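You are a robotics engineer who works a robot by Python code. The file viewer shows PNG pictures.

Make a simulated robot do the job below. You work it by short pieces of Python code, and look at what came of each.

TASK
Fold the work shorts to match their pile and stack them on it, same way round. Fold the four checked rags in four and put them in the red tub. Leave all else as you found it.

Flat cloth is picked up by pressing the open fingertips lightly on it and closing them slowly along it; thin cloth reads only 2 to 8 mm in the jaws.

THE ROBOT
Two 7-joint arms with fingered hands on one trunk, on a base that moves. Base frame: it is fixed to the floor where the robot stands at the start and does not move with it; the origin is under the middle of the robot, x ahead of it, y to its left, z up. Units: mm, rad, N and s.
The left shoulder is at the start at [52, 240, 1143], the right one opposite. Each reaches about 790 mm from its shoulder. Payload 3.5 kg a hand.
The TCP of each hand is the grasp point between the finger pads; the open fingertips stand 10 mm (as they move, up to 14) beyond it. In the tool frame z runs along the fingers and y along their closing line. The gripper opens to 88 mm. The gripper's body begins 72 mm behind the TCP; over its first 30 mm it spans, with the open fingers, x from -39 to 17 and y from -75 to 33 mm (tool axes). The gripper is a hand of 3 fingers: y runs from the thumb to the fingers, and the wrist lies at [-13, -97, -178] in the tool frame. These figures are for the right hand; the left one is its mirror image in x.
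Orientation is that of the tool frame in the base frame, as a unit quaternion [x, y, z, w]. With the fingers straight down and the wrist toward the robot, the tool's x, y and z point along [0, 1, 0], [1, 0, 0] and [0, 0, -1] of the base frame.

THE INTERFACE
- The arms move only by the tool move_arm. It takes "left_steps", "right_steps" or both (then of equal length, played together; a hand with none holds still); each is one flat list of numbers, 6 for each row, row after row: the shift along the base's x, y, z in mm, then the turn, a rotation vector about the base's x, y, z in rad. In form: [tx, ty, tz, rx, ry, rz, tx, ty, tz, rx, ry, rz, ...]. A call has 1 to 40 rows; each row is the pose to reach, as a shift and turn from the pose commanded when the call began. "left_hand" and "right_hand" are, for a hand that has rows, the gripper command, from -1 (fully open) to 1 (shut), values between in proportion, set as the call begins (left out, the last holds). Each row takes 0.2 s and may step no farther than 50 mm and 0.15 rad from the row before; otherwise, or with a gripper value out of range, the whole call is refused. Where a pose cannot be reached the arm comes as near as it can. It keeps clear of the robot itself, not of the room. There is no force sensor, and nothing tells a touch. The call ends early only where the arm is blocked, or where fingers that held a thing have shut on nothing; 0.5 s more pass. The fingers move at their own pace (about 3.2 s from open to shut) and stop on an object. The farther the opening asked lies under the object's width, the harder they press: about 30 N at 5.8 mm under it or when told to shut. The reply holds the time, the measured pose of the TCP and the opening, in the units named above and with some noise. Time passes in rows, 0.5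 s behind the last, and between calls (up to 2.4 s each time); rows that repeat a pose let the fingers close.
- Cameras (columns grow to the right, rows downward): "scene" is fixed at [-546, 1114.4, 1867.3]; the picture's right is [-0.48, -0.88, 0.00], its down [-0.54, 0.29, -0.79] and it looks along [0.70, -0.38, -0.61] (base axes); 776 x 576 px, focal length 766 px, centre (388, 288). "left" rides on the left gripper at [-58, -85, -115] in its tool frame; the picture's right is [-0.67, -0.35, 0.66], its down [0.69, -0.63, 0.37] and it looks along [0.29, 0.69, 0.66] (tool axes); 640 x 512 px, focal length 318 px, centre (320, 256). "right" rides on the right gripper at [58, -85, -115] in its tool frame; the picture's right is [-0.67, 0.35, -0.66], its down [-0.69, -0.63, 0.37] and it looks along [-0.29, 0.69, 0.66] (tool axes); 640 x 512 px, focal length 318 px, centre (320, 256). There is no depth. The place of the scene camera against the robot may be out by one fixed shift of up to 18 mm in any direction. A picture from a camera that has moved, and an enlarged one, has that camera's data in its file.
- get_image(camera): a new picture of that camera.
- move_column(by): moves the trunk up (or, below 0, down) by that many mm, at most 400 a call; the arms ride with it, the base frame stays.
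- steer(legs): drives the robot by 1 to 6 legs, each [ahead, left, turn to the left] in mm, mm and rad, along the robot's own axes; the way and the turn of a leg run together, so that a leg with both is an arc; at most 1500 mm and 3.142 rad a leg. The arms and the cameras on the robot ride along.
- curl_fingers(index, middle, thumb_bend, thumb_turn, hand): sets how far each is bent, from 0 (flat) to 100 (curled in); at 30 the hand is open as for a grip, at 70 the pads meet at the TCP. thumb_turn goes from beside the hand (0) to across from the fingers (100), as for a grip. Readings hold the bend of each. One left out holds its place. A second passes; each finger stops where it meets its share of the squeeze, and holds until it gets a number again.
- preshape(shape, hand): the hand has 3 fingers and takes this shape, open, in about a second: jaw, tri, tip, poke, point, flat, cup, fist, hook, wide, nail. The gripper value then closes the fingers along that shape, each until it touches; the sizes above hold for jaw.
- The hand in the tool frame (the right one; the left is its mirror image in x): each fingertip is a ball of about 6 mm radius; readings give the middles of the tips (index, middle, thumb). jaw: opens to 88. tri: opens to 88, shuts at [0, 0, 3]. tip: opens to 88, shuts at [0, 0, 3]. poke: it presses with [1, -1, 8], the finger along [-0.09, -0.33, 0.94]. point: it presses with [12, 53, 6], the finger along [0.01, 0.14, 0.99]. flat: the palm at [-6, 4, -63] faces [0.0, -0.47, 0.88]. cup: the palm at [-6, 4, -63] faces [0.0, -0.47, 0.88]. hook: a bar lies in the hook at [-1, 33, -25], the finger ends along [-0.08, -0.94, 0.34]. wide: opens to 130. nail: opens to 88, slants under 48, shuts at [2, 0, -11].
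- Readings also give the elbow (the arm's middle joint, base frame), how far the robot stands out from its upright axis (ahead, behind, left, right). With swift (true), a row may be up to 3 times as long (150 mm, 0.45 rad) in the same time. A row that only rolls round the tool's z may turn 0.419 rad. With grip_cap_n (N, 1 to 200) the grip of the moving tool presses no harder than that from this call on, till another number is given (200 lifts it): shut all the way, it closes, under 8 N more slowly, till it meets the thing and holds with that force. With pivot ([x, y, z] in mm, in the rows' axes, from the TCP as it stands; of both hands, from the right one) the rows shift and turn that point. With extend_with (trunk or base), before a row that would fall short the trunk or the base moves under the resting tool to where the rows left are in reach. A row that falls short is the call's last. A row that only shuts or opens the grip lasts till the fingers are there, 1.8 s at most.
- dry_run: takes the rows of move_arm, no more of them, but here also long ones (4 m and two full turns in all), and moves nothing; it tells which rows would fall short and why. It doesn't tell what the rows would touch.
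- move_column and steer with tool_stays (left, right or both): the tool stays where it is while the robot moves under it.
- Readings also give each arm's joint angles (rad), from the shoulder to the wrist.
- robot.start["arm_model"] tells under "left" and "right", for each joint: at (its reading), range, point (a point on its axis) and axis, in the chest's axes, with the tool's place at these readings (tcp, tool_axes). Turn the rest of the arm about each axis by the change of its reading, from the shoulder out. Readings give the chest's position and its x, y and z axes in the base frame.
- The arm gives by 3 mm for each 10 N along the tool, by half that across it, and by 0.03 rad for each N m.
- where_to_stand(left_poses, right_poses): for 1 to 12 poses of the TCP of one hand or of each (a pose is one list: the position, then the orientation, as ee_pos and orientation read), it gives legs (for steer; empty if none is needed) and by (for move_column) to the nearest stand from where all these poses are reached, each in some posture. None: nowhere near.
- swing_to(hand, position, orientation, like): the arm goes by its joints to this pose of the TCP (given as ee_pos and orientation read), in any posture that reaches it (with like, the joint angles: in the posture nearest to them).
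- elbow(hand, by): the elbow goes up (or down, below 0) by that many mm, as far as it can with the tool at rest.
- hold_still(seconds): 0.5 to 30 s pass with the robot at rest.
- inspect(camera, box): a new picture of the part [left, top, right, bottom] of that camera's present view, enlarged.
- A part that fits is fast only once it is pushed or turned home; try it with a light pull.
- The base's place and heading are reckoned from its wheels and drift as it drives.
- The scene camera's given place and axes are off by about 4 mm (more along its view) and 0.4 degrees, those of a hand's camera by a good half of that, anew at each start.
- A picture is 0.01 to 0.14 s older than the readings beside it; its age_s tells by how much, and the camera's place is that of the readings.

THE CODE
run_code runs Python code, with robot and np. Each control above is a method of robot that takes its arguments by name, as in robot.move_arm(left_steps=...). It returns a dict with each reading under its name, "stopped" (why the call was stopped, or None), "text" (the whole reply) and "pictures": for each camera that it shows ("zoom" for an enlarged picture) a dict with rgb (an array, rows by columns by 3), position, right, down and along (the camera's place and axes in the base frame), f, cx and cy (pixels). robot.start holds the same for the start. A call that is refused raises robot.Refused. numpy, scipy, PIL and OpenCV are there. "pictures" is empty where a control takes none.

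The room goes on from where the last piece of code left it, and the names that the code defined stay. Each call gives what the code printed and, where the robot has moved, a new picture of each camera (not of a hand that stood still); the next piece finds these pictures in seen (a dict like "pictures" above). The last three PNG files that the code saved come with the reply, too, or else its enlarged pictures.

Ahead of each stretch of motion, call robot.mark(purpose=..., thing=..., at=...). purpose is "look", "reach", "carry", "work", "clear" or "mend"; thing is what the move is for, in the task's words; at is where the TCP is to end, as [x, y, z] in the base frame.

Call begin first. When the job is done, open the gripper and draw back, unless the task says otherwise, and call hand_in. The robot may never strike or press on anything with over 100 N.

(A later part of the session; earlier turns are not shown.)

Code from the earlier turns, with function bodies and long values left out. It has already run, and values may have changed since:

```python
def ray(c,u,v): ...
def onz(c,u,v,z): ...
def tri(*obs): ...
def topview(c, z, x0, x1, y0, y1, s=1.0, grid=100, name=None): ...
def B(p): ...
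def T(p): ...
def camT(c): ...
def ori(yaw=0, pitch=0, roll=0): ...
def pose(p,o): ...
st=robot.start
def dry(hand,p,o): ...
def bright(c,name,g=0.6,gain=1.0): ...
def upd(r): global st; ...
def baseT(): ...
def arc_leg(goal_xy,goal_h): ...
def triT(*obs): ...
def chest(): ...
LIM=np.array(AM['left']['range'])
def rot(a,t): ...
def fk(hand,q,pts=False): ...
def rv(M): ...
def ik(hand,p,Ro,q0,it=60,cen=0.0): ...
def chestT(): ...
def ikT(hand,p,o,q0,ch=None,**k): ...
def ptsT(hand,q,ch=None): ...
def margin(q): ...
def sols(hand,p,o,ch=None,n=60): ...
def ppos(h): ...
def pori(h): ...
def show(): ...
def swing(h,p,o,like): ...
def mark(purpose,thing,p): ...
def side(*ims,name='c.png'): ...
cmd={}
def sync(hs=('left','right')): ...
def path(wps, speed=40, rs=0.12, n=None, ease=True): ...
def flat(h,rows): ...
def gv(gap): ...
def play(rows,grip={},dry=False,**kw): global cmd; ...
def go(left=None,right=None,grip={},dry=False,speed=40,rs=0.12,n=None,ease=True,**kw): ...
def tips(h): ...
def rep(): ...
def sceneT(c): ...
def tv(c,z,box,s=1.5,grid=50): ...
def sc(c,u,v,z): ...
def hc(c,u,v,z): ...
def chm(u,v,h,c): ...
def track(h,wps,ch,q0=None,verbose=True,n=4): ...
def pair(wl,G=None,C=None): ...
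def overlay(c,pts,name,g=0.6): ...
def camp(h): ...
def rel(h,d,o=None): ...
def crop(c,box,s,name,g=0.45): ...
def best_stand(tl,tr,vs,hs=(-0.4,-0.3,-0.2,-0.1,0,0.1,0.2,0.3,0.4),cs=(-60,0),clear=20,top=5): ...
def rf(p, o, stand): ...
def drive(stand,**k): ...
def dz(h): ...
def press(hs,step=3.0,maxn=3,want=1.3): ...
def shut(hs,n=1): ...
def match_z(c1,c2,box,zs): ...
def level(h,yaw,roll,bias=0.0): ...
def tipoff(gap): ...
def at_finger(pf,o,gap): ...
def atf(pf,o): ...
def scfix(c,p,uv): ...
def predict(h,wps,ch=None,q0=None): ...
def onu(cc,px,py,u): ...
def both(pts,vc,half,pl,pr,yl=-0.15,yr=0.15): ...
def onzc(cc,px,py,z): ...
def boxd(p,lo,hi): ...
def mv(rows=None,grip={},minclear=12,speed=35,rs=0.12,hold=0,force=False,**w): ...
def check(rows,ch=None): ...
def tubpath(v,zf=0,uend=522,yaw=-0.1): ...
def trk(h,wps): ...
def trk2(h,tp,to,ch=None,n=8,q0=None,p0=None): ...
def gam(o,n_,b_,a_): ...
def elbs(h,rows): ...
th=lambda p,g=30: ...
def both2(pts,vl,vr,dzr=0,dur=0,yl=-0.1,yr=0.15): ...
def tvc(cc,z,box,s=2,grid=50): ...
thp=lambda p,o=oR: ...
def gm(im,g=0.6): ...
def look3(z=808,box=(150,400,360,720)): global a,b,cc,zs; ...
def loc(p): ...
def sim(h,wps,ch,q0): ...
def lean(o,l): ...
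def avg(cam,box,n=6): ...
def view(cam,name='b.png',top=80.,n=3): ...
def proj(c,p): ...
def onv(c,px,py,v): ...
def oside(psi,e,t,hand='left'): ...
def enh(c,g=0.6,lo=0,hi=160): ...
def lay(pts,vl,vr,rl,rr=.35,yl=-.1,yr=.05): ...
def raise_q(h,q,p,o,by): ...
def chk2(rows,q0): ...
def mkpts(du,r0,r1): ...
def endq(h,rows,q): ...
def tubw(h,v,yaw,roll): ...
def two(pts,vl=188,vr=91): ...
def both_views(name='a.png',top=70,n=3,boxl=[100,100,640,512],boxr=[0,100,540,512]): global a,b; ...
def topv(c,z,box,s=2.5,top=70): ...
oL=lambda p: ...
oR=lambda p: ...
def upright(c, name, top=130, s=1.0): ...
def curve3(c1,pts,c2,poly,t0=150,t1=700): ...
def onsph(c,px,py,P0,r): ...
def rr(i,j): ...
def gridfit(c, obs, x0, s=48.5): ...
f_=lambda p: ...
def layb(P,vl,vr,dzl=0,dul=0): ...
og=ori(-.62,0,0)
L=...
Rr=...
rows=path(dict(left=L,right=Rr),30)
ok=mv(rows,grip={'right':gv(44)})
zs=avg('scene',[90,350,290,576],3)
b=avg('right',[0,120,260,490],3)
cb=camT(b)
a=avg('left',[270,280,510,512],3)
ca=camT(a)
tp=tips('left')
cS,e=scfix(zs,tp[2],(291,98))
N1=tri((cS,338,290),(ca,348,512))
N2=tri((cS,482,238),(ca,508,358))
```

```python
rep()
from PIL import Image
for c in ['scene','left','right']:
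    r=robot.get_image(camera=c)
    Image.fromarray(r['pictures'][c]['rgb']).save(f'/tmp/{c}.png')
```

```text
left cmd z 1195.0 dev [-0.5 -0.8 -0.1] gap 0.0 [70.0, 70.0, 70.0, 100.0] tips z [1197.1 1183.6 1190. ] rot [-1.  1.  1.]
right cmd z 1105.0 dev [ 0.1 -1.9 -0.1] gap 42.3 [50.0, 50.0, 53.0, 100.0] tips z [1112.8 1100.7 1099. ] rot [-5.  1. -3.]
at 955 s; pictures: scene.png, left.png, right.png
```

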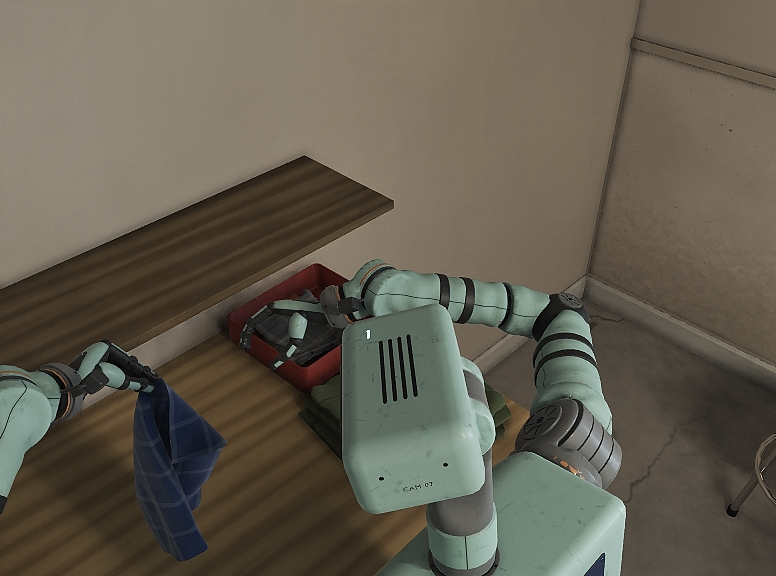

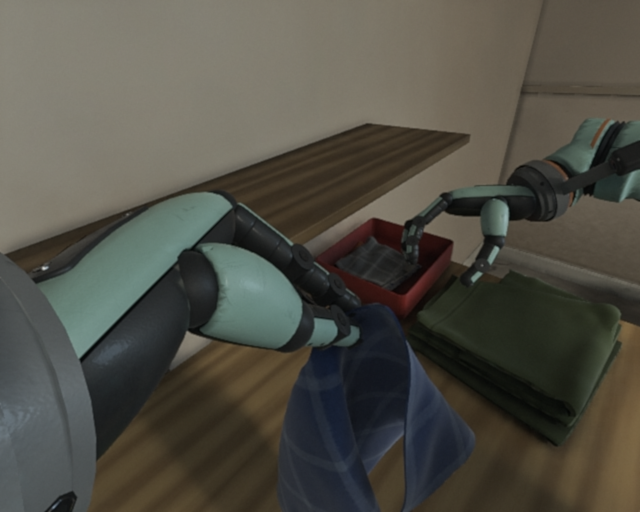

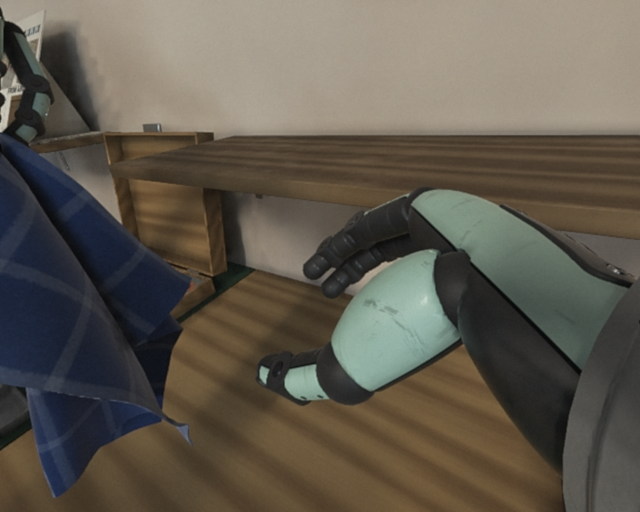

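```python
a=avg('scene',[100,350,300,576],6)
print(type(a), a.keys() if isinstance(a,dict) else None)
im=enh(a)
print(type(im))
```

```text
<class 'dict'> dict_keys(['position', 'right', 'down', 'along', 'f', 'cx', 'cy', 'age_s', 'rgb'])
<class 'PIL.Image.Image'>
at 955 s; pictures: 1910_zoom.png, 1911_zoom.png, 1912_zoom.png
```

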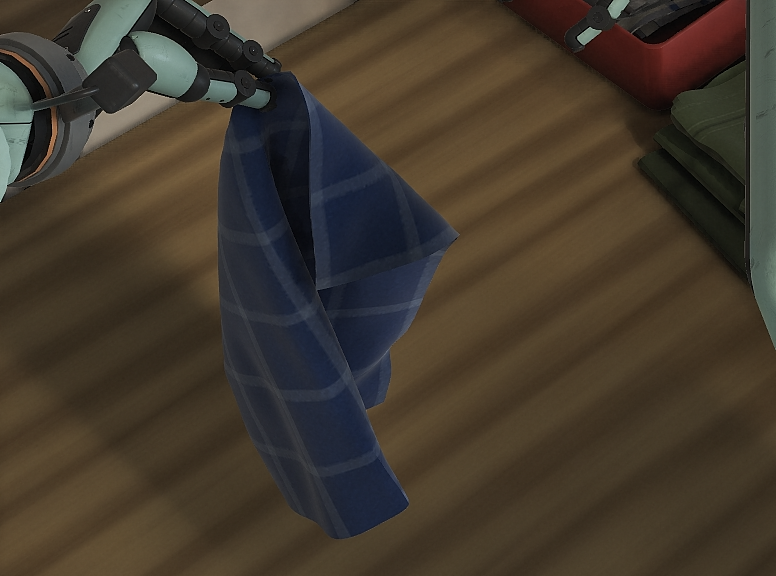

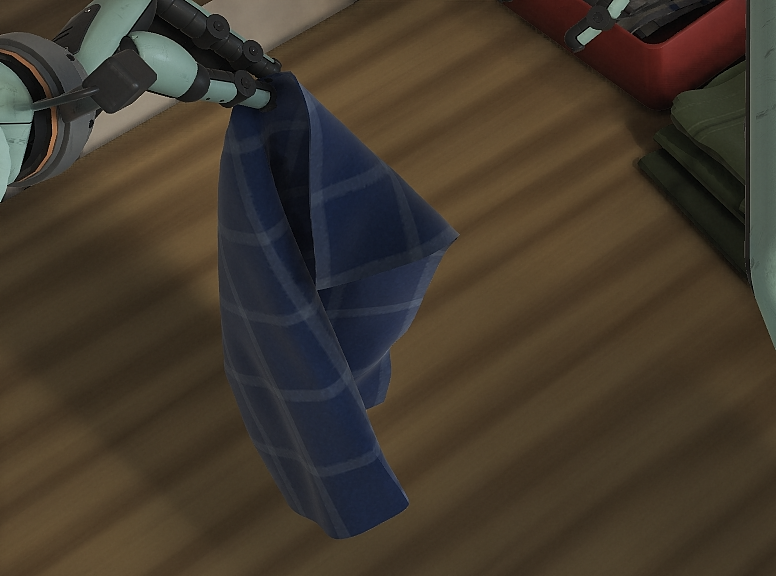

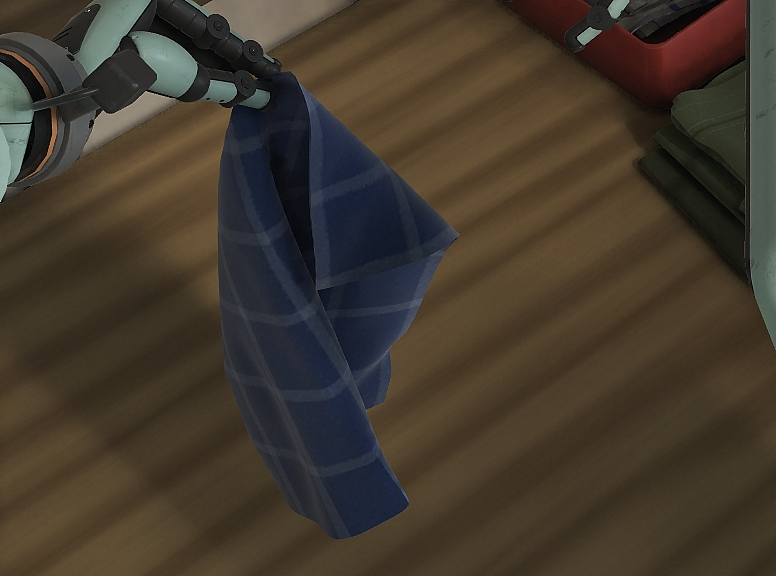

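```python
cs=avg('scene',[100,350,300,576],6)
cl=avg('left',[230,260,540,512],6)
cr=avg('right',[0,100,300,512],6)
enh(cs).save('/tmp/s.png'); enh(cl).save('/tmp/l.png'); enh(cr).save('/tmp/r.png')
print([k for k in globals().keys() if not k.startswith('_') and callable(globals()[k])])
print(ppos('left'),ppos('right'))
print(tips('left'),tips('right'))
```

```text
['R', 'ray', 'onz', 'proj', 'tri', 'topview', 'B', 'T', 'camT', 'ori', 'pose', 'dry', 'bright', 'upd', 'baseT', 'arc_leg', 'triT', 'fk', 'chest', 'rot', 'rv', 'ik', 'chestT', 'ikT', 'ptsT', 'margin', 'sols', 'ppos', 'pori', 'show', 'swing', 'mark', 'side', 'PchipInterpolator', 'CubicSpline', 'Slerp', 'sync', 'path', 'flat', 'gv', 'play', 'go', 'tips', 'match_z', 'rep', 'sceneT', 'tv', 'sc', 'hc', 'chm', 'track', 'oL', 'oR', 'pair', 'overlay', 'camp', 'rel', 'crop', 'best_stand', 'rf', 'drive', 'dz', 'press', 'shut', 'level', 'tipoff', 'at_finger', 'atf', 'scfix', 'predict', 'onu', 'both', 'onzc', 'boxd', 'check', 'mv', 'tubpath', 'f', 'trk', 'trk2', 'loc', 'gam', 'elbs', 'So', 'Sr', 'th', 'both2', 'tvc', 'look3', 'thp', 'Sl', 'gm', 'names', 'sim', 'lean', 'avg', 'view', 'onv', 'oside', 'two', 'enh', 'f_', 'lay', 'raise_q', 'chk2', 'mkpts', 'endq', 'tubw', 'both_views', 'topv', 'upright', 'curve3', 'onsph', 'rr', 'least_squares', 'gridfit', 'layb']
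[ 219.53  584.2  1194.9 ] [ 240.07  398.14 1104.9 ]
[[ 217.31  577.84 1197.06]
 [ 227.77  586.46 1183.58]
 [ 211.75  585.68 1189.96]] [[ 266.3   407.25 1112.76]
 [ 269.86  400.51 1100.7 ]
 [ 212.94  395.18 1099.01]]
at 955 s; pictures: s.png, l.png, r.png
```

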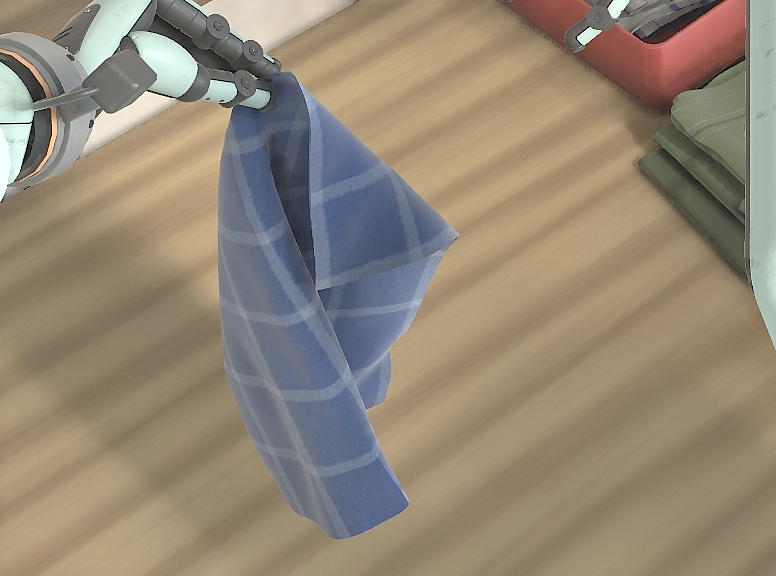

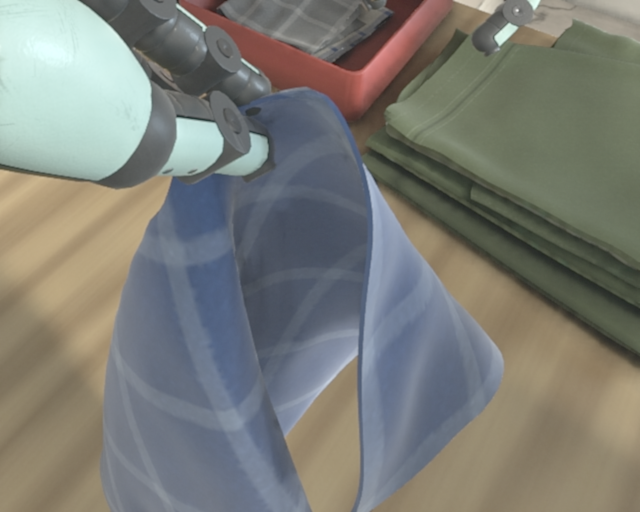

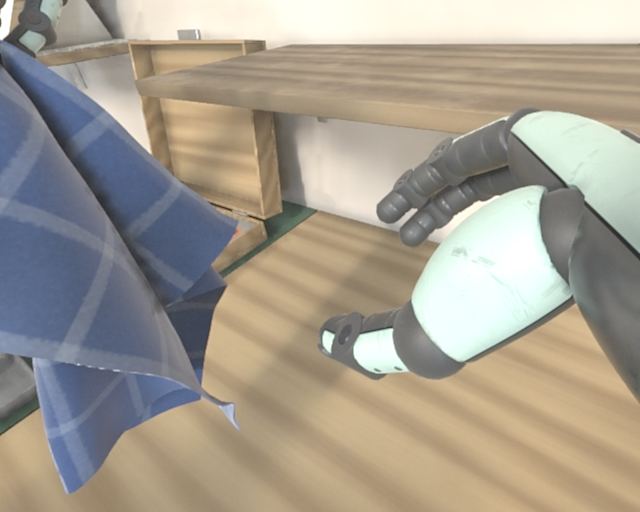

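```python
import inspect as _ins
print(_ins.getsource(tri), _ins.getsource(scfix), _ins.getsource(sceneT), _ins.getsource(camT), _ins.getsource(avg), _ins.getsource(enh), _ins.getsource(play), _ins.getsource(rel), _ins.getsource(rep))
cs2=avg('scene',[140,440,250,570],6)
cr2=avg('right',[0,290,220,512],6)
enh(cs2).save('/tmp/s.png'); enh(cr2).save('/tmp/r.png')
```

```text
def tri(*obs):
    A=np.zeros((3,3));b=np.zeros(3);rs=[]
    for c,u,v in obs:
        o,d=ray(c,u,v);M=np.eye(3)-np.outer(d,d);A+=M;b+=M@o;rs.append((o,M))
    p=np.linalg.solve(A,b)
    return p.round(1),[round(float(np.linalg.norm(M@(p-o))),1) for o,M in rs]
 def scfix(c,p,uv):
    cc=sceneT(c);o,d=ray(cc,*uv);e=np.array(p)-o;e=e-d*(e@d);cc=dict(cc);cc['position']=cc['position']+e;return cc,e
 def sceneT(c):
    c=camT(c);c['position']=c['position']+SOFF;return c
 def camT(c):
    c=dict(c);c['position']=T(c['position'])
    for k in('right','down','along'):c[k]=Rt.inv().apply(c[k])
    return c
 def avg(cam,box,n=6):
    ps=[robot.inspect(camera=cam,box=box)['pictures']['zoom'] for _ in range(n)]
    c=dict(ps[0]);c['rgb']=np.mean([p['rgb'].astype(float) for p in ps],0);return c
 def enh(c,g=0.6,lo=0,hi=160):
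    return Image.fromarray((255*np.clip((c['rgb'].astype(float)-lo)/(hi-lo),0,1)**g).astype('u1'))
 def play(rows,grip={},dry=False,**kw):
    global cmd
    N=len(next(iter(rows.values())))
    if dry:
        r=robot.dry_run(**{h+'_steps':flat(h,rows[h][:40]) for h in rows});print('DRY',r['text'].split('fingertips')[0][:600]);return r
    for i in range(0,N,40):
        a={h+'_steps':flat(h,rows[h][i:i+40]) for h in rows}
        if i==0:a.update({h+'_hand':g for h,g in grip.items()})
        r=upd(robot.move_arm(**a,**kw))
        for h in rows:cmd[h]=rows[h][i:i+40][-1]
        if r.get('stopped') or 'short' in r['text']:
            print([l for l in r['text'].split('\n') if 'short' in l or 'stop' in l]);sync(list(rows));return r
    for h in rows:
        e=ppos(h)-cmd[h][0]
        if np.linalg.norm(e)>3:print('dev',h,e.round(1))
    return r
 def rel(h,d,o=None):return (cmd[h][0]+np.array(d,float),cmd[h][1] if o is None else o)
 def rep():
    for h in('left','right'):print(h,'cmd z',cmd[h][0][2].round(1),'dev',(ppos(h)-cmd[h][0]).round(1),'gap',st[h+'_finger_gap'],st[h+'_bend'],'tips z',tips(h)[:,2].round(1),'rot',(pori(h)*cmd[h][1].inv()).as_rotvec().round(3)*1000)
at 955 s; pictures: s.png, r.png
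```

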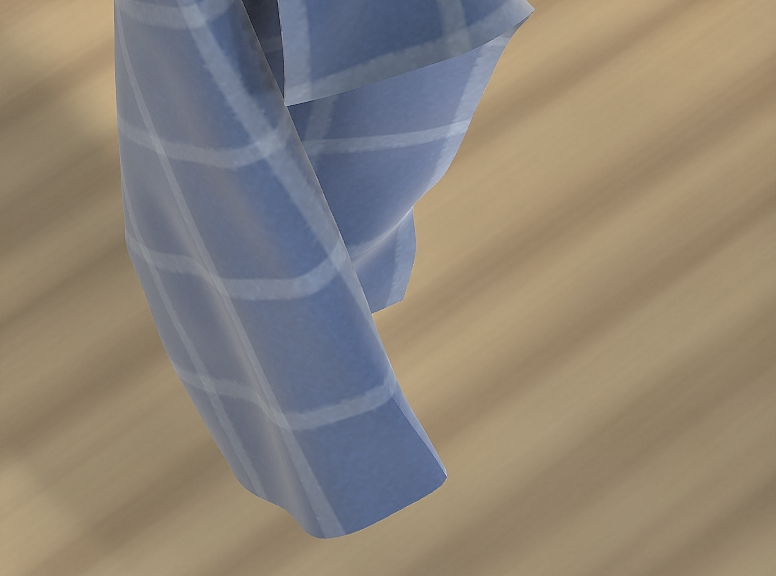

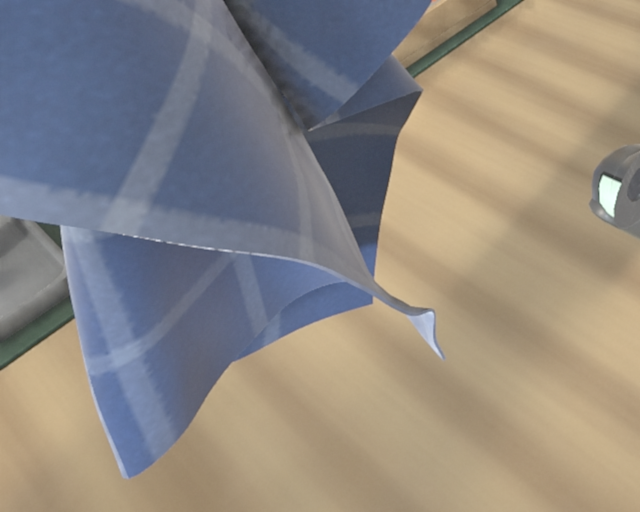

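```python
S0,e=scfix(cs,tips('left')[2],(262,97));print(e)
S2=sceneT(cs2);S2['position']=S2['position']+e
R2=camT(cr2)
print('Mp',tri((S2,446,478),(R2,128,477)))
print('corner',tri((S2,403,300),(R2,372,303)),tri((S2,403,300),(R2,373,293)))
print('flute tip',tri((S2,533,10),(R2,442,357)))
print('kink',tri((S2,413,208),(R2,375,285)),tri((S2,441,178),(R2,375,285)),tri((S2,441,178),(R2,435,312)))
print(R2['position'],S2['position'])
for z in (880,900,920,940,960): print(z,onz(R2,372,303,z),onz(R2,420,92,z+60))
```

```text
[ 6.39 -9.07 10.08]
Mp (array([139. , 593.3, 932.5]), [0.4, 0.4])
corner (array([213.3, 566.4, 934.4]), [7.9, 7.9]) (array([214.1, 567.1, 936.2]), [9.7, 9.7])
flute tip (array([211.6, 486.6, 998.4]), [11.3, 11.3])
kink (array([215.9, 551.1, 961.3]), [2.6, 2.6]) (array([212.3, 541.1, 971.4]), [3.0, 3.0]) (array([225.8, 532.9, 949.1]), [0.1, 0.1])
[ 143.56  324.79 1200.1 ] [-486.43  857.84 1877.38]
880 [236.77 623.18 880.  ] [314.72 659.17 940.  ]
900 [230.95 604.54 900.  ] [301.56 633.46 960.  ]
920 [225.12 585.9  920.  ] [288.4  607.75 980.  ]
940 [219.3  567.25 940.  ] [ 275.24  582.04 1000.  ]
960 [213.48 548.61 960.  ] [ 262.08  556.33 1020.  ]
at 955 s; pictures: none, as the robot has not moved
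```

```python
print(LIM.round(2)); print(np.round(st['left_joint angles'],2), np.round(st['right_joint angles'],2))
print(cmd['left'][1].as_matrix().round(2))
for o in [oside(-1.6,-.2,-1.4),oside(-1.3,-.1,-1.5),oside(-1.9,-.3,-1.2),oside(-1.3,.2,-1.5)]:
    rows=path(dict(left=[([220,600,1195],o)]),35,.12)
    print(len(rows['left']),chk2(rows,{}), check(rows)[1]['left'][0].round(2))
```

```text
[[-1.15  2.97]
 [-0.4   2.57]
 [-2.57  2.57]
 [ 0.03  2.51]
 [-2.86  2.86]
 [-2.86  2.86]
 [-3.    3.  ]]
[ 1.4   1.13 -0.67  1.81  2.17 -1.13  1.03] [ 0.95  1.22 -0.55  2.01  1.69 -0.72  1.19]
[[ 0.44  0.87 -0.23]
 [ 0.59 -0.47 -0.65]
 [-0.67  0.15 -0.72]]
17 ([(120, 'left', 'knuckle', 'shelf', 9)], {'left': (np.float64(1177.0), array([   1.,  957., 1253.]))}, {'left': (0.2, np.float64(0.1))}) [ 1.76  1.27 -1.17  1.72  2.66 -1.36  2.68]
19 ([(121, 'left', 'knuckle', 'shelf', 8)], {'left': (np.float64(1176.0), array([ -22.,  976., 1258.]))}, {'left': (0.0, np.float64(0.6))}) [ 1.78  1.37 -1.21  1.92  2.46 -1.07  3.  ]
14 ([(116, 'left', 'knuckle', 'shelf', 9)], {'left': (np.float64(1178.0), array([  19.,  939., 1250.]))}, {'left': (0.13, np.float64(0.1))}) [ 1.76  1.19 -1.15  1.58  2.74 -1.54  2.31]
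19 ([(114, 'left', 'knuckle', 'shelf', 8)], {'left': (np.float64(1175.0), array([ -36.,  998., 1219.]))}, {'left': (0.28, np.float64(0.1))}) [ 1.5   1.43 -1.06  2.01  2.47 -0.71  2.72]
at 955 s; pictures: none, as the robot has not moved
```

```python
mark('mend','blue checked rag',[220,600,1195])
mv(left=[([220,600,1195],oside(-1.6,-.15,-1.4))],rs=.13)
rep()
cs=avg('scene',[100,330,300,556],4);cl=avg('left',[160,200,540,512],4);cr=avg('right',[0,100,400,512],4)
enh(cs).save('/tmp/s.png'); enh(cl).save('/tmp/l.png'); enh(cr).save('/tmp/r.png')
```

```text
left cmd z 1195.0 dev [ 0.2 -1.4  0.1] gap 0.0 [70.0, 69.0, 70.0, 100.0] tips z [1194.6 1189.1 1203.7] rot [-4.  2.  3.]
right cmd z 1105.0 dev [ 0.1 -1.9 -0.1] gap 42.3 [50.0, 50.0, 53.0, 100.0] tips z [1112.8 1100.7 1099. ] rot [-5.  1. -3.]
at 960 s; pictures: scene, left, s.png, l.png, r.png
```

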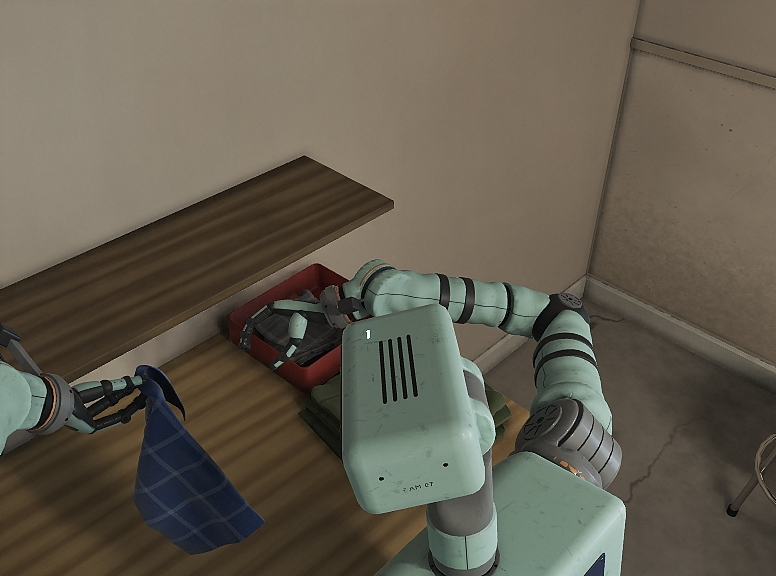

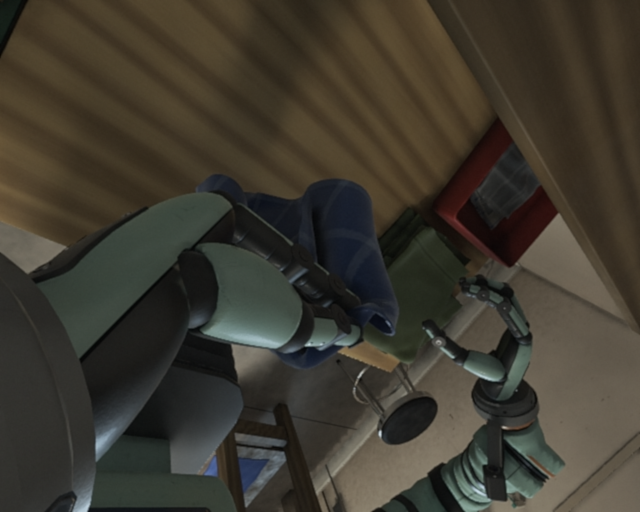

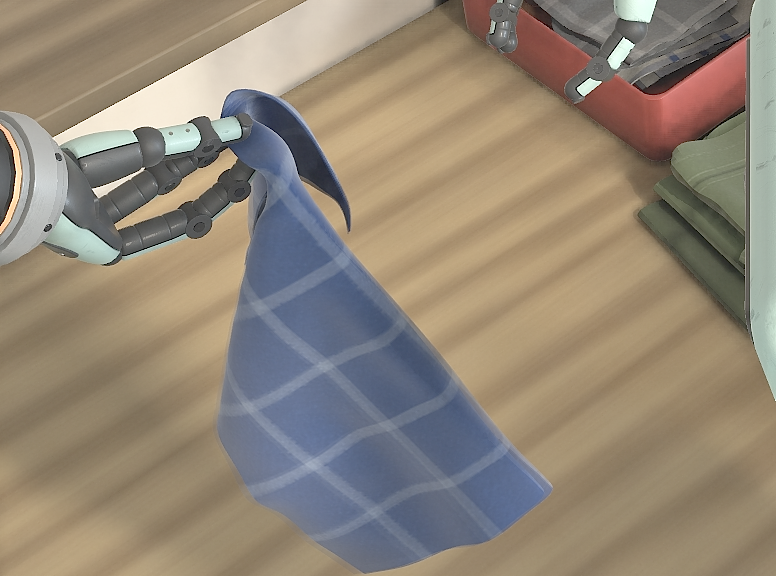

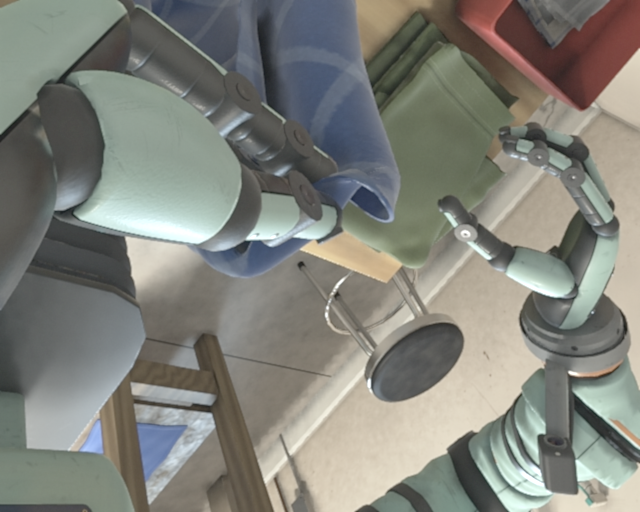

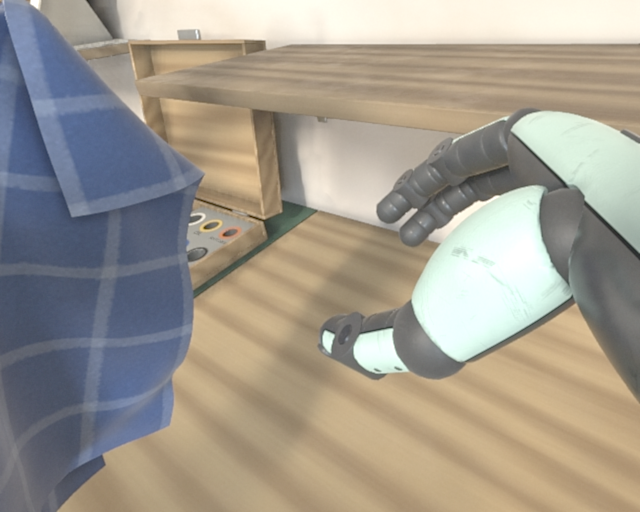

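```python
rep()
cs=avg('scene',[110,350,230,460],6);cl=avg('left',[180,150,440,390],6);cr=avg('right',[0,100,200,340],6)
enh(cs).save('/tmp/s.png'); enh(cl).save('/tmp/l.png'); enh(cr).save('/tmp/r.png')
print(tips('left'))
```

```text
left cmd z 1195.0 dev [ 0.2 -1.4  0.1] gap 0.0 [70.0, 69.0, 70.0, 100.0] tips z [1194.6 1189.1 1203.7] rot [-4.  2.  3.]
right cmd z 1105.0 dev [ 0.1 -1.9 -0.1] gap 42.3 [50.0, 50.0, 53.0, 100.0] tips z [1112.8 1100.7 1099. ] rot [-5.  1. -3.]
[[ 227.67  595.64 1194.56]
 [ 208.82  594.12 1189.07]
 [ 218.39  593.24 1203.66]]
at 960 s; pictures: s.png, l.png, r.png
```

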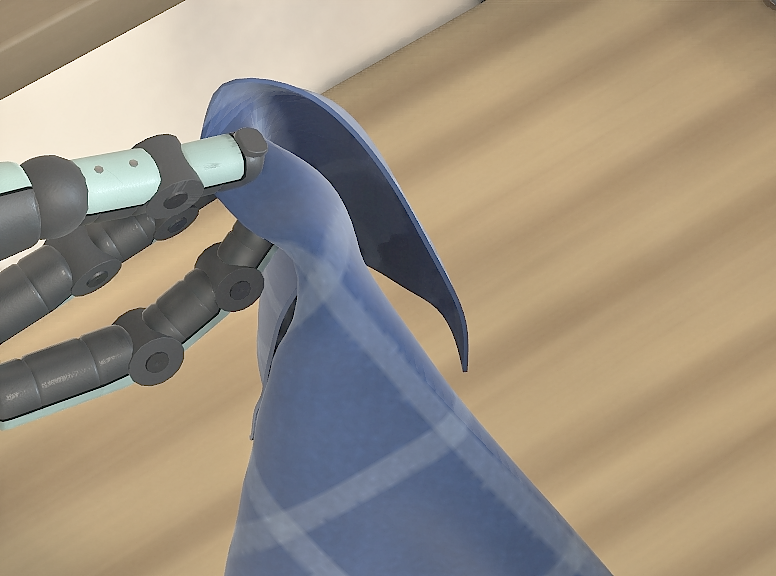

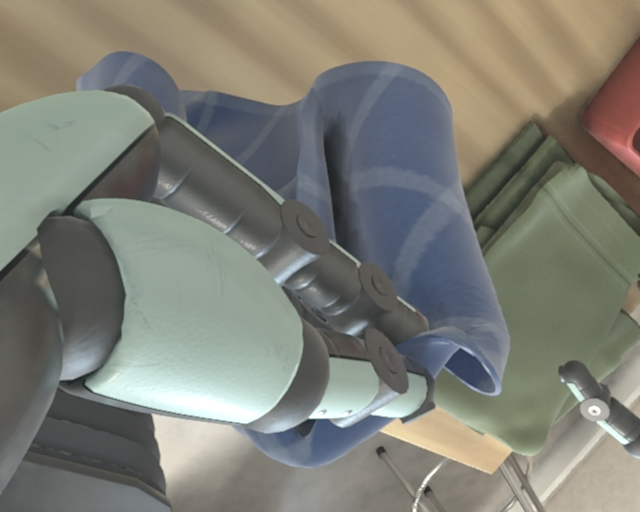

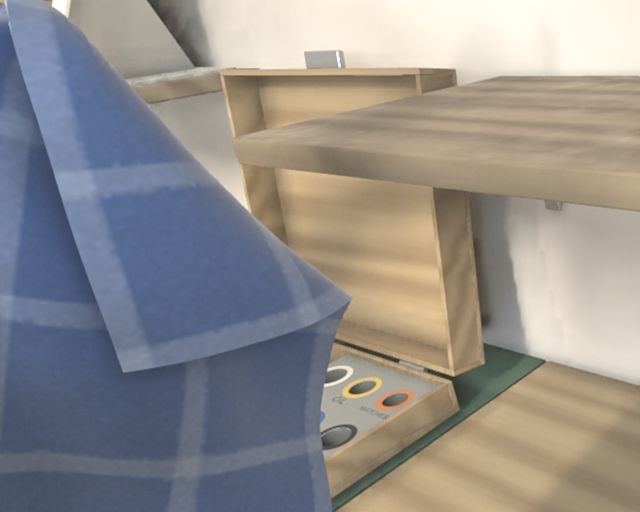

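```python
S0,e=scfix(cs,tips('left')[2],(250,143));print(e)
R1=camT(cr);L1=camT(cl)
print('near corner',tri((S0,466,372),(R1,124,372)))
print('flute tip',tri((R1,351,299),(L1,375,62)),tri((R1,351,299),(L1,420,70)))
for px in [(14,0),(40,110),(60,185),(95,290)]:
    o,d=ray(R1,*px);out=[]
    for t in np.arange(200,320,10):
        p=o+d*t;out.append((p.round(),np.round(proj(S0,p))))
    print(px,[(tuple(a.astype(int)),tuple(b.astype(int))) for a,b in out[::2]])
print('far corner',[onsph(S0,253,438,np.array([222,605,1200.]),r) for r in (120,135)])
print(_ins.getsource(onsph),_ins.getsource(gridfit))
```

```text
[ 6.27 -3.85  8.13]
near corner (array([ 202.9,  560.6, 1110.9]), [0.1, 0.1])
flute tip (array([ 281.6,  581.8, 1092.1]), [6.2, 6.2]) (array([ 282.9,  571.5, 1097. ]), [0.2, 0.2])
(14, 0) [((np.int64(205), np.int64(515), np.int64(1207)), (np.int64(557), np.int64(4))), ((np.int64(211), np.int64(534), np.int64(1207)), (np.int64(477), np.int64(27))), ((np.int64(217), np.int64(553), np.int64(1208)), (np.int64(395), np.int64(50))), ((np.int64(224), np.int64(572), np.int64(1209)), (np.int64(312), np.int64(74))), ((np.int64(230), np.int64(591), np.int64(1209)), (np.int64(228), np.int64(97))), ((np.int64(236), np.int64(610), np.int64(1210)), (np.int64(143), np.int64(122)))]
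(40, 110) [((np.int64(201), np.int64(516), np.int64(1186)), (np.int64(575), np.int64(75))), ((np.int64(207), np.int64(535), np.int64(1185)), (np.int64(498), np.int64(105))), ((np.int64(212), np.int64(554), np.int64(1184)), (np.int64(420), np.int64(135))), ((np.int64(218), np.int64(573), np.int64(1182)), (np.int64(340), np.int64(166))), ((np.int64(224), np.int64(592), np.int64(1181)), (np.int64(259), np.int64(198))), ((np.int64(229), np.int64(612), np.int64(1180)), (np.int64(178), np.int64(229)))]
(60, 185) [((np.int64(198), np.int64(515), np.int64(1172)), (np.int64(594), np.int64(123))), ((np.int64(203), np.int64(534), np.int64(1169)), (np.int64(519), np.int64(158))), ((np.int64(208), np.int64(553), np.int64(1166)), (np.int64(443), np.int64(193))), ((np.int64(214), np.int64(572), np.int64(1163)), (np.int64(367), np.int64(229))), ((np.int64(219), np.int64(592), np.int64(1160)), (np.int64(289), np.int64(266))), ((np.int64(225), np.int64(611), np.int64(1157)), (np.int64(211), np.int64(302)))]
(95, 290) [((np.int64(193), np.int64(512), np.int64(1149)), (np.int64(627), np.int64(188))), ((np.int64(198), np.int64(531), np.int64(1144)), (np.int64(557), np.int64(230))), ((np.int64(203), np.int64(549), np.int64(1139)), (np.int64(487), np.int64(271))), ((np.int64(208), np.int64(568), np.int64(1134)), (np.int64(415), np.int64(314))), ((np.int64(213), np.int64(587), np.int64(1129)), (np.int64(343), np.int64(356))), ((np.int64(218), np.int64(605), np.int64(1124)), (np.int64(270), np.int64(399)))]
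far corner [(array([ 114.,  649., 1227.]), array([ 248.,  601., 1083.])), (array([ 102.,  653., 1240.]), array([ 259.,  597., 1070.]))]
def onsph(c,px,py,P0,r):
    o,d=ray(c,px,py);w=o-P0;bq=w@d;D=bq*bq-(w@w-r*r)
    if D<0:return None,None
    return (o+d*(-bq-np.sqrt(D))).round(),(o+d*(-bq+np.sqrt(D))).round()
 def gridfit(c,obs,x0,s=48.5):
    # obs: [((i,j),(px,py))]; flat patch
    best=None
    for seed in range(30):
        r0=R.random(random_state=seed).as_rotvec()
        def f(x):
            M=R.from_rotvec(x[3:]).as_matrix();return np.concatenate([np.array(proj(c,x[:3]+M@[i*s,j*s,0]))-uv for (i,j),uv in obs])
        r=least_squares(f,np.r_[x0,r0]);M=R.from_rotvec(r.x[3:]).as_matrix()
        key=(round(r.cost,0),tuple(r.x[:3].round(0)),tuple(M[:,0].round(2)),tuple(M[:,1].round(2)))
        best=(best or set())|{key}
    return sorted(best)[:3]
at 960 s; pictures: none, as the robot has not moved
```

```python
for psi,e,t in [(.5,0,0),(.6,-.2,0),(.7,-.15,.2),(.6,0,.3),(.4,-.2,.3)]:
    o=oside(psi,e,t,'right')
    rows=path(dict(right=[([178,490,1128],o),([180,540,1130],o),([232,548,1130],o)]),35,.12)
    print((psi,e,t),len(rows['right']),chk2(rows,{}), check(rows)[1]['right'][0].round(2))
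print(cmd['right'][1].as_matrix().round(2))
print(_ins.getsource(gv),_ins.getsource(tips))
```

```text
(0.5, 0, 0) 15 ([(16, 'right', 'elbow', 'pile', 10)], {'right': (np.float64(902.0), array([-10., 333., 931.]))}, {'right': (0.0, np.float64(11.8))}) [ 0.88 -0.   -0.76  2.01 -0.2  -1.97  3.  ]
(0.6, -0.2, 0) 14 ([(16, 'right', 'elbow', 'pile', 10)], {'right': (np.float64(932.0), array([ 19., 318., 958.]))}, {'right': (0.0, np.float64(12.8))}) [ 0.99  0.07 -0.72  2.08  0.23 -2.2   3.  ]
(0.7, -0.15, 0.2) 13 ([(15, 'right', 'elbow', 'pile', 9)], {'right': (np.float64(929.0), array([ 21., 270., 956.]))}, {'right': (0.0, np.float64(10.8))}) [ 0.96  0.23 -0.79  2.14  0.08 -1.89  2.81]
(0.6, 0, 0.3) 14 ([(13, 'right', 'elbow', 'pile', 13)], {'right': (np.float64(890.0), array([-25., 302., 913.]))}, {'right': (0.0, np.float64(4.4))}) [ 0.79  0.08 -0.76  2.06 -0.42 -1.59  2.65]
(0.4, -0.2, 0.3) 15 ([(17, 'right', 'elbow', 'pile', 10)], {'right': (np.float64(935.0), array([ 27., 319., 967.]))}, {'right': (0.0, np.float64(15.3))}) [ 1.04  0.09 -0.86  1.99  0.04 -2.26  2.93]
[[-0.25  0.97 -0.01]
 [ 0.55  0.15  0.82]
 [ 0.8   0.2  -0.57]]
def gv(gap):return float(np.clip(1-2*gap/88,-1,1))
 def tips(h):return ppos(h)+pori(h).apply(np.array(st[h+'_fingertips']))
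at 960 s; pictures: none, as the robot has not moved
```

```python
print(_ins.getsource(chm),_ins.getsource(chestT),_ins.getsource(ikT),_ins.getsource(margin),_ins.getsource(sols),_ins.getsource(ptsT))
print(baseT(), chestT())
```

```text
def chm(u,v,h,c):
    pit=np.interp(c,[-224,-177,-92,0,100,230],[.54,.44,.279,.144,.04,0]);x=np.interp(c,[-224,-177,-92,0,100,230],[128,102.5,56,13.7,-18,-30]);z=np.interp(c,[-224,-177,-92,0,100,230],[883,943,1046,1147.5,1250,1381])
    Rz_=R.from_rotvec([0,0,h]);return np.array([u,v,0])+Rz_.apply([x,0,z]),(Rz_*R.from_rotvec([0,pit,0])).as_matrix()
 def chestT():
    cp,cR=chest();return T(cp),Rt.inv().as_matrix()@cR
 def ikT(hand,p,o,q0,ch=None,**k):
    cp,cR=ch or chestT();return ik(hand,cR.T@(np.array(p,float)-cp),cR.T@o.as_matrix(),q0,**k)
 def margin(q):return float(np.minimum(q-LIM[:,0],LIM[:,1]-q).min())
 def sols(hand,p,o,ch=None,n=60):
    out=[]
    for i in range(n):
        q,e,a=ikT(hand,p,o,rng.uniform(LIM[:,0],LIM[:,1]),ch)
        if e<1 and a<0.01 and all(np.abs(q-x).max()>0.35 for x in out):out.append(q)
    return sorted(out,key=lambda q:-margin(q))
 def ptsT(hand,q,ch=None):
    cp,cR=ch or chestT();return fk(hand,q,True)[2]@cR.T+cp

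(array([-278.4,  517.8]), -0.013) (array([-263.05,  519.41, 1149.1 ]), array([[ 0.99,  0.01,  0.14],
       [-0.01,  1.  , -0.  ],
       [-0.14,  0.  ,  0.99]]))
at 960 s; pictures: none, as the robot has not moved
```

```python
def trial(stand,c,seqL,seqR,verbose=False):
    # move the chest gradually with both tools fixed, then follow the sequences
    b0=baseT();q={h:np.array(st[h+'_joint angles']) for h in('left','right')};res={}
    for h,seq in(('left',seqL),('right',seqR)):
        qq=q[h];mg=9;em=0;cl=(1e9,)
        for s in np.linspace(0,1,8)[1:]:
            ch=chm(b0[0][0]+(stand[0]-b0[0][0])*s,b0[0][1]+(stand[1]-b0[0][1])*s,stand[2]*s,c*s)
            qq,e,a=ikT(h,*cmd[h],qq,ch,it=20);em=max(em,e+100*a)
        rows=path({h:seq},35,.12)[h]
        ez=9999
        for p,o in rows:
            qq,e,a=ikT(h,p,o,qq,ch,it=20);em=max(em,e+100*a);mg=min(mg,margin(qq));ez=min(ez,ptsT(h,qq,ch)[3][2])
        res[h]=(round(mg,2),round(em,1),round(ez))
    return res
oR1=oside(.6,-.15,0.1,'right')
seqR=[([178,490,1128],oR1),([180,540,1130],oR1),([232,548,1130],oR1)]
seqL=[(cmd['left'][0]+[0,0,1],cmd['left'][1])]
for stand in [(-280,520,0),(-380,520,0),(-380,600,0),(-330,680,0),(-400,680,0),(-380,620,-.25),(-330,700,-.3)]:
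    for c in (0,100):
        print(stand,c,trial(stand,c,seqL,seqR))
```

```text
(-280, 520, 0) 0 {'left': (0.19, np.float64(0.1), 1245), 'right': (0.0, np.float64(12.6), 933)}
(-280, 520, 0) 100 {'left': (0.33, np.float64(0.0), 1304), 'right': (0.14, np.float64(0.1), 954)}
(-380, 520, 0) 0 {'left': (0.11, np.float64(0.0), 1236), 'right': (0.15, np.float64(0.1), 950)}
(-380, 520, 0) 100 {'left': (0.19, np.float64(0.0), 1290), 'right': (0.13, np.float64(0.1), 978)}
(-380, 600, 0) 0 {'left': (0.2, np.float64(0.0), 1241), 'right': (0.22, np.float64(0.1), 947)}
(-380, 600, 0) 100 {'left': (0.28, np.float64(0.1), 1292), 'right': (0.25, np.float64(0.1), 969)}
(-330, 680, 0) 0 {'left': (0.26, np.float64(0.0), 1252), 'right': (0.04, np.float64(0.1), 931)}
(-330, 680, 0) 100 {'left': (0.45, np.float64(0.0), 1301), 'right': (0.24, np.float64(0.2), 1139)}
(-400, 680, 0) 0 {'left': (0.22, np.float64(0.1), 1242), 'right': (0.3, np.float64(0.2), 955)}
(-400, 680, 0) 100 {'left': (0.27, np.float64(0.1), 1291), 'right': (0.39, np.float64(0.1), 972)}
(-380, 620, -0.25) 0 {'left': (0.27, np.float64(0.0), 1244), 'right': (0.35, np.float64(0.1), 953)}
(-380, 620, -0.25) 100 {'left': (0.37, np.float64(0.0), 1302), 'right': (0.11, np.float64(0.1), 988)}
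(-330, 700, -0.3) 0 {'left': (0.08, np.float64(0.1), 1257), 'right': (0.31, np.float64(0.1), 947)}
(-330, 700, -0.3) 100 {'left': (0.26, np.float64(0.0), 1316), 'right': (0.29, np.float64(0.1), 973)}
at 960 s; pictures: none, as the robot has not moved
```

```python
mark('mend','blue checked rag',[182,540,1130])
r=upd(robot.move_column(by=100,tool_stays='both'));sync();print(r['stopped'],chestT()[0])
print(np.round(st['right_joint angles'],2),ppos('left'),ppos('right'))
for psi,e,t in [(.6,-.15,.1),(.7,-.15,.1),(.7,-.1,.2),(.8,-.15,.1)]:
    o=oside(psi,e,t,'right')
    rows=path(dict(right=[([185,485,1128],o),([182,538,1132],o),([232,548,1132],o)]),35,.12)
    print((psi,e,t),len(rows['right']),chk2(rows,{}), check(rows)[1]['right'][0].round(2))
```

```text
None [-291.51  519.75 1250.8 ]
[ 0.74  1.03 -0.66  1.84  1.66 -0.57  0.87] [ 219.87  598.48 1193.9 ] [ 239.79  398.23 1103.6 ]
(0.6, -0.15, 0.1) 14 ([(94, 'right', 'knuckle', 'shelf', 0)], {'right': (np.float64(954.0), array([-162.,  381.,  980.]))}, {'right': (0.12, np.float64(0.1))}) [ 0.32 -0.28 -0.56  1.89 -0.66 -1.13  2.34]
(0.7, -0.15, 0.1) 13 ([(95, 'right', 'knuckle', 'shelf', 0)], {'right': (np.float64(954.0), array([-157.,  363.,  976.]))}, {'right': (0.18, np.float64(0.1))}) [ 0.33 -0.22 -0.54  1.93 -0.51 -1.08  2.25]
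(0.7, -0.1, 0.2) 13 ([(95, 'right', 'knuckle', 'shelf', 0)], {'right': (np.float64(952.0), array([-187.,  389.,  976.]))}, {'right': (0.08, np.float64(0.1))}) [ 0.22 -0.32 -0.48  1.9  -0.68 -0.78  2.06]
(0.8, -0.15, 0.1) 12 ([(95, 'right', 'knuckle', 'shelf', 0)], {'right': (np.float64(955.0), array([-150.,  344.,  973.]))}, {'right': (0.24, np.float64(0.1))}) [ 0.34 -0.15 -0.52  1.96 -0.35 -1.04  2.16]
at 963 s; pictures: scene
```

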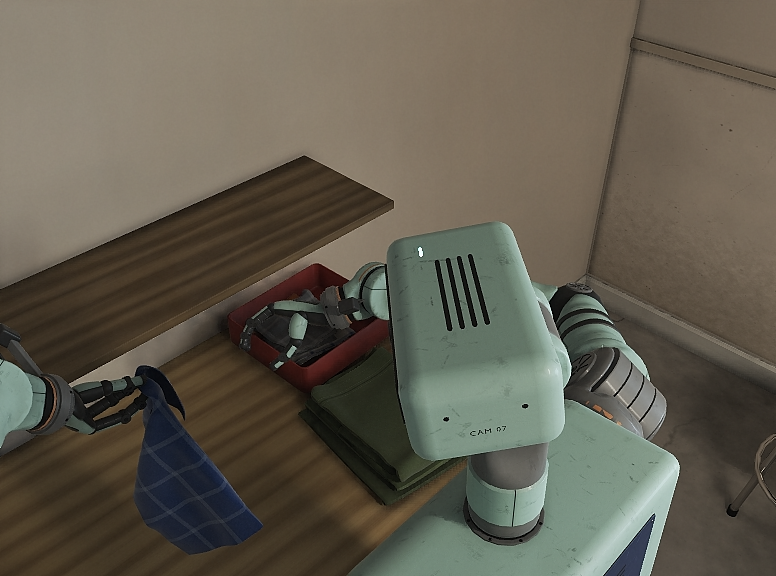

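```python
oR1=oside(.72,-.22,.05,'right')
mv(right=[([195,480,1128],oR1),([188,540,1134],oR1)],rs=.13)
rep();print(tips('right'),np.round(st['right_joint angles'],2))
cs=avg('scene',[110,340,270,500],4);cr=avg('right',[60,120,420,480],4)
enh(cs).save('/tmp/s.png'); enh(cr).save('/tmp/r.png')
```

```text
left cmd z 1193.9 dev [0.  1.6 0.7] gap 0.0 [70.0, 69.0, 70.0, 100.0] tips z [1194.1 1188.5 1203.1] rot [-1. -1. -1.]
right cmd z 1134.0 dev [0.1 0.9 0.8] gap 42.3 [50.0, 50.0, 53.0, 100.0] tips z [1140.5 1126.3 1132.7] rot [-5. -1.  1.]
[[ 209.71  522.58 1140.45]
 [ 208.96  520.77 1126.32]
 [ 170.11  563.05 1132.66]] [ 0.39 -0.03 -0.71  2.13 -0.27 -1.5   2.46]
at 967 s; pictures: scene, right, s.png, r.png
```

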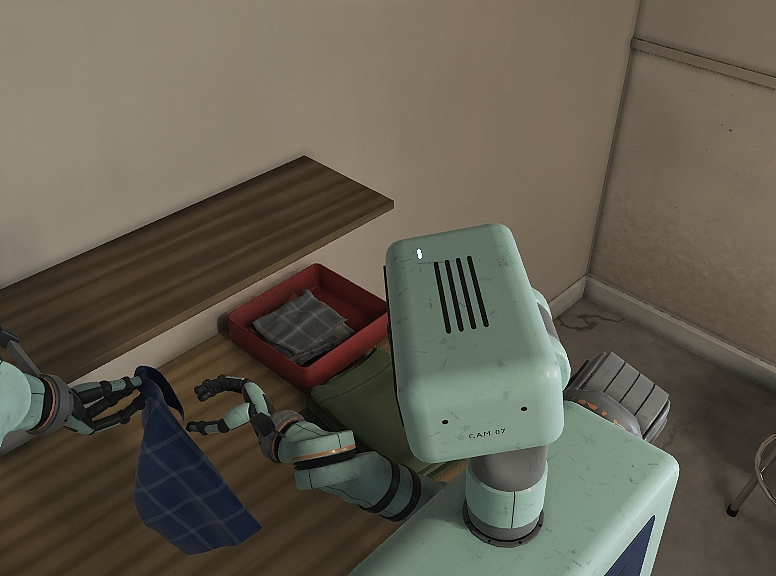

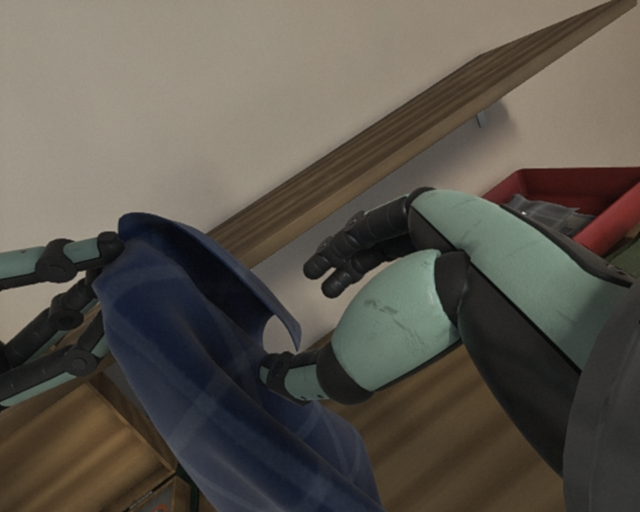

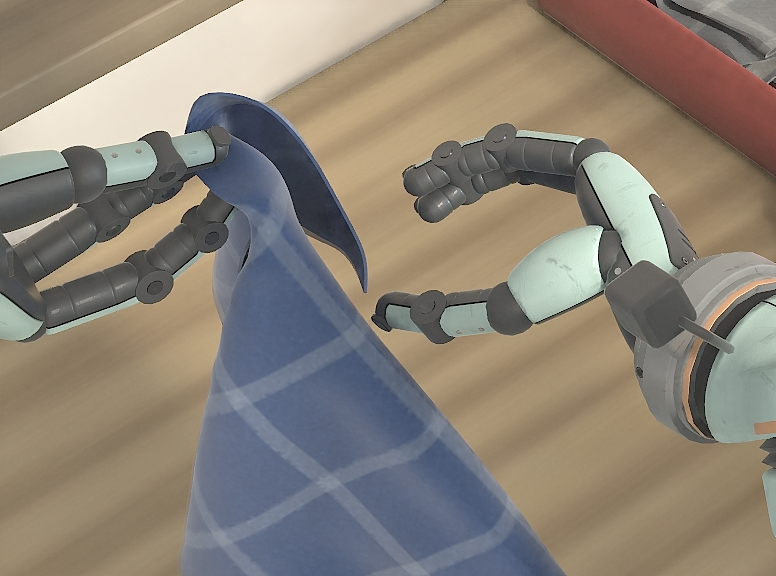

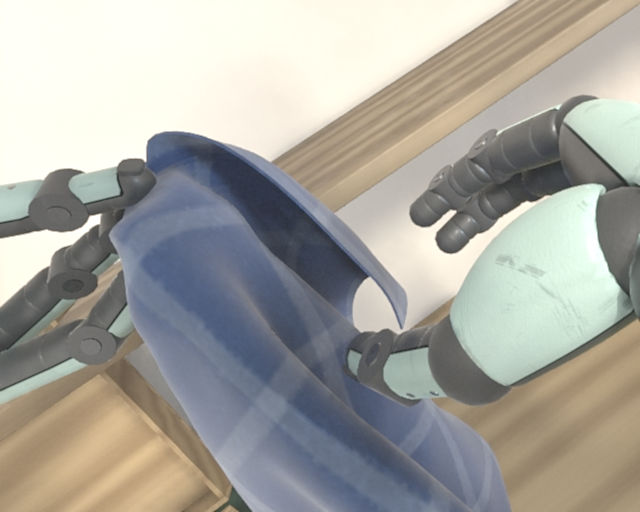

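```python
S0,e=scfix(cs,tips('left')[2],(218,142));R1=camT(cr);print(e)
print(tri((S0,365,293),(R1,402,328)),tri((S0,306,235),(R1,361,279)))
mark('reach','blue checked rag',[238,556,1134])
mv(right=[([205,552,1134],oR1),([246,553,1134],oR1)],speed=25)
print(tips('right'))
cs=avg('scene',[110,340,270,500],4);cr=avg('right',[60,120,420,480],4)
enh(cs).save('/tmp/s.png'); enh(cr).save('/tmp/r.png')
```

```text
[ 6.96 -4.58  9.1 ]
(array([ 212.1,  557.8, 1104.4]), [0.8, 0.8]) (array([ 240.6,  562.2, 1118.6]), [1.6, 1.6])
[[ 268.05  534.8  1140.84]
 [ 267.25  533.02 1126.71]
 [ 228.44  575.31 1133.27]]
at 974 s; pictures: scene, right, s.png, r.png
```

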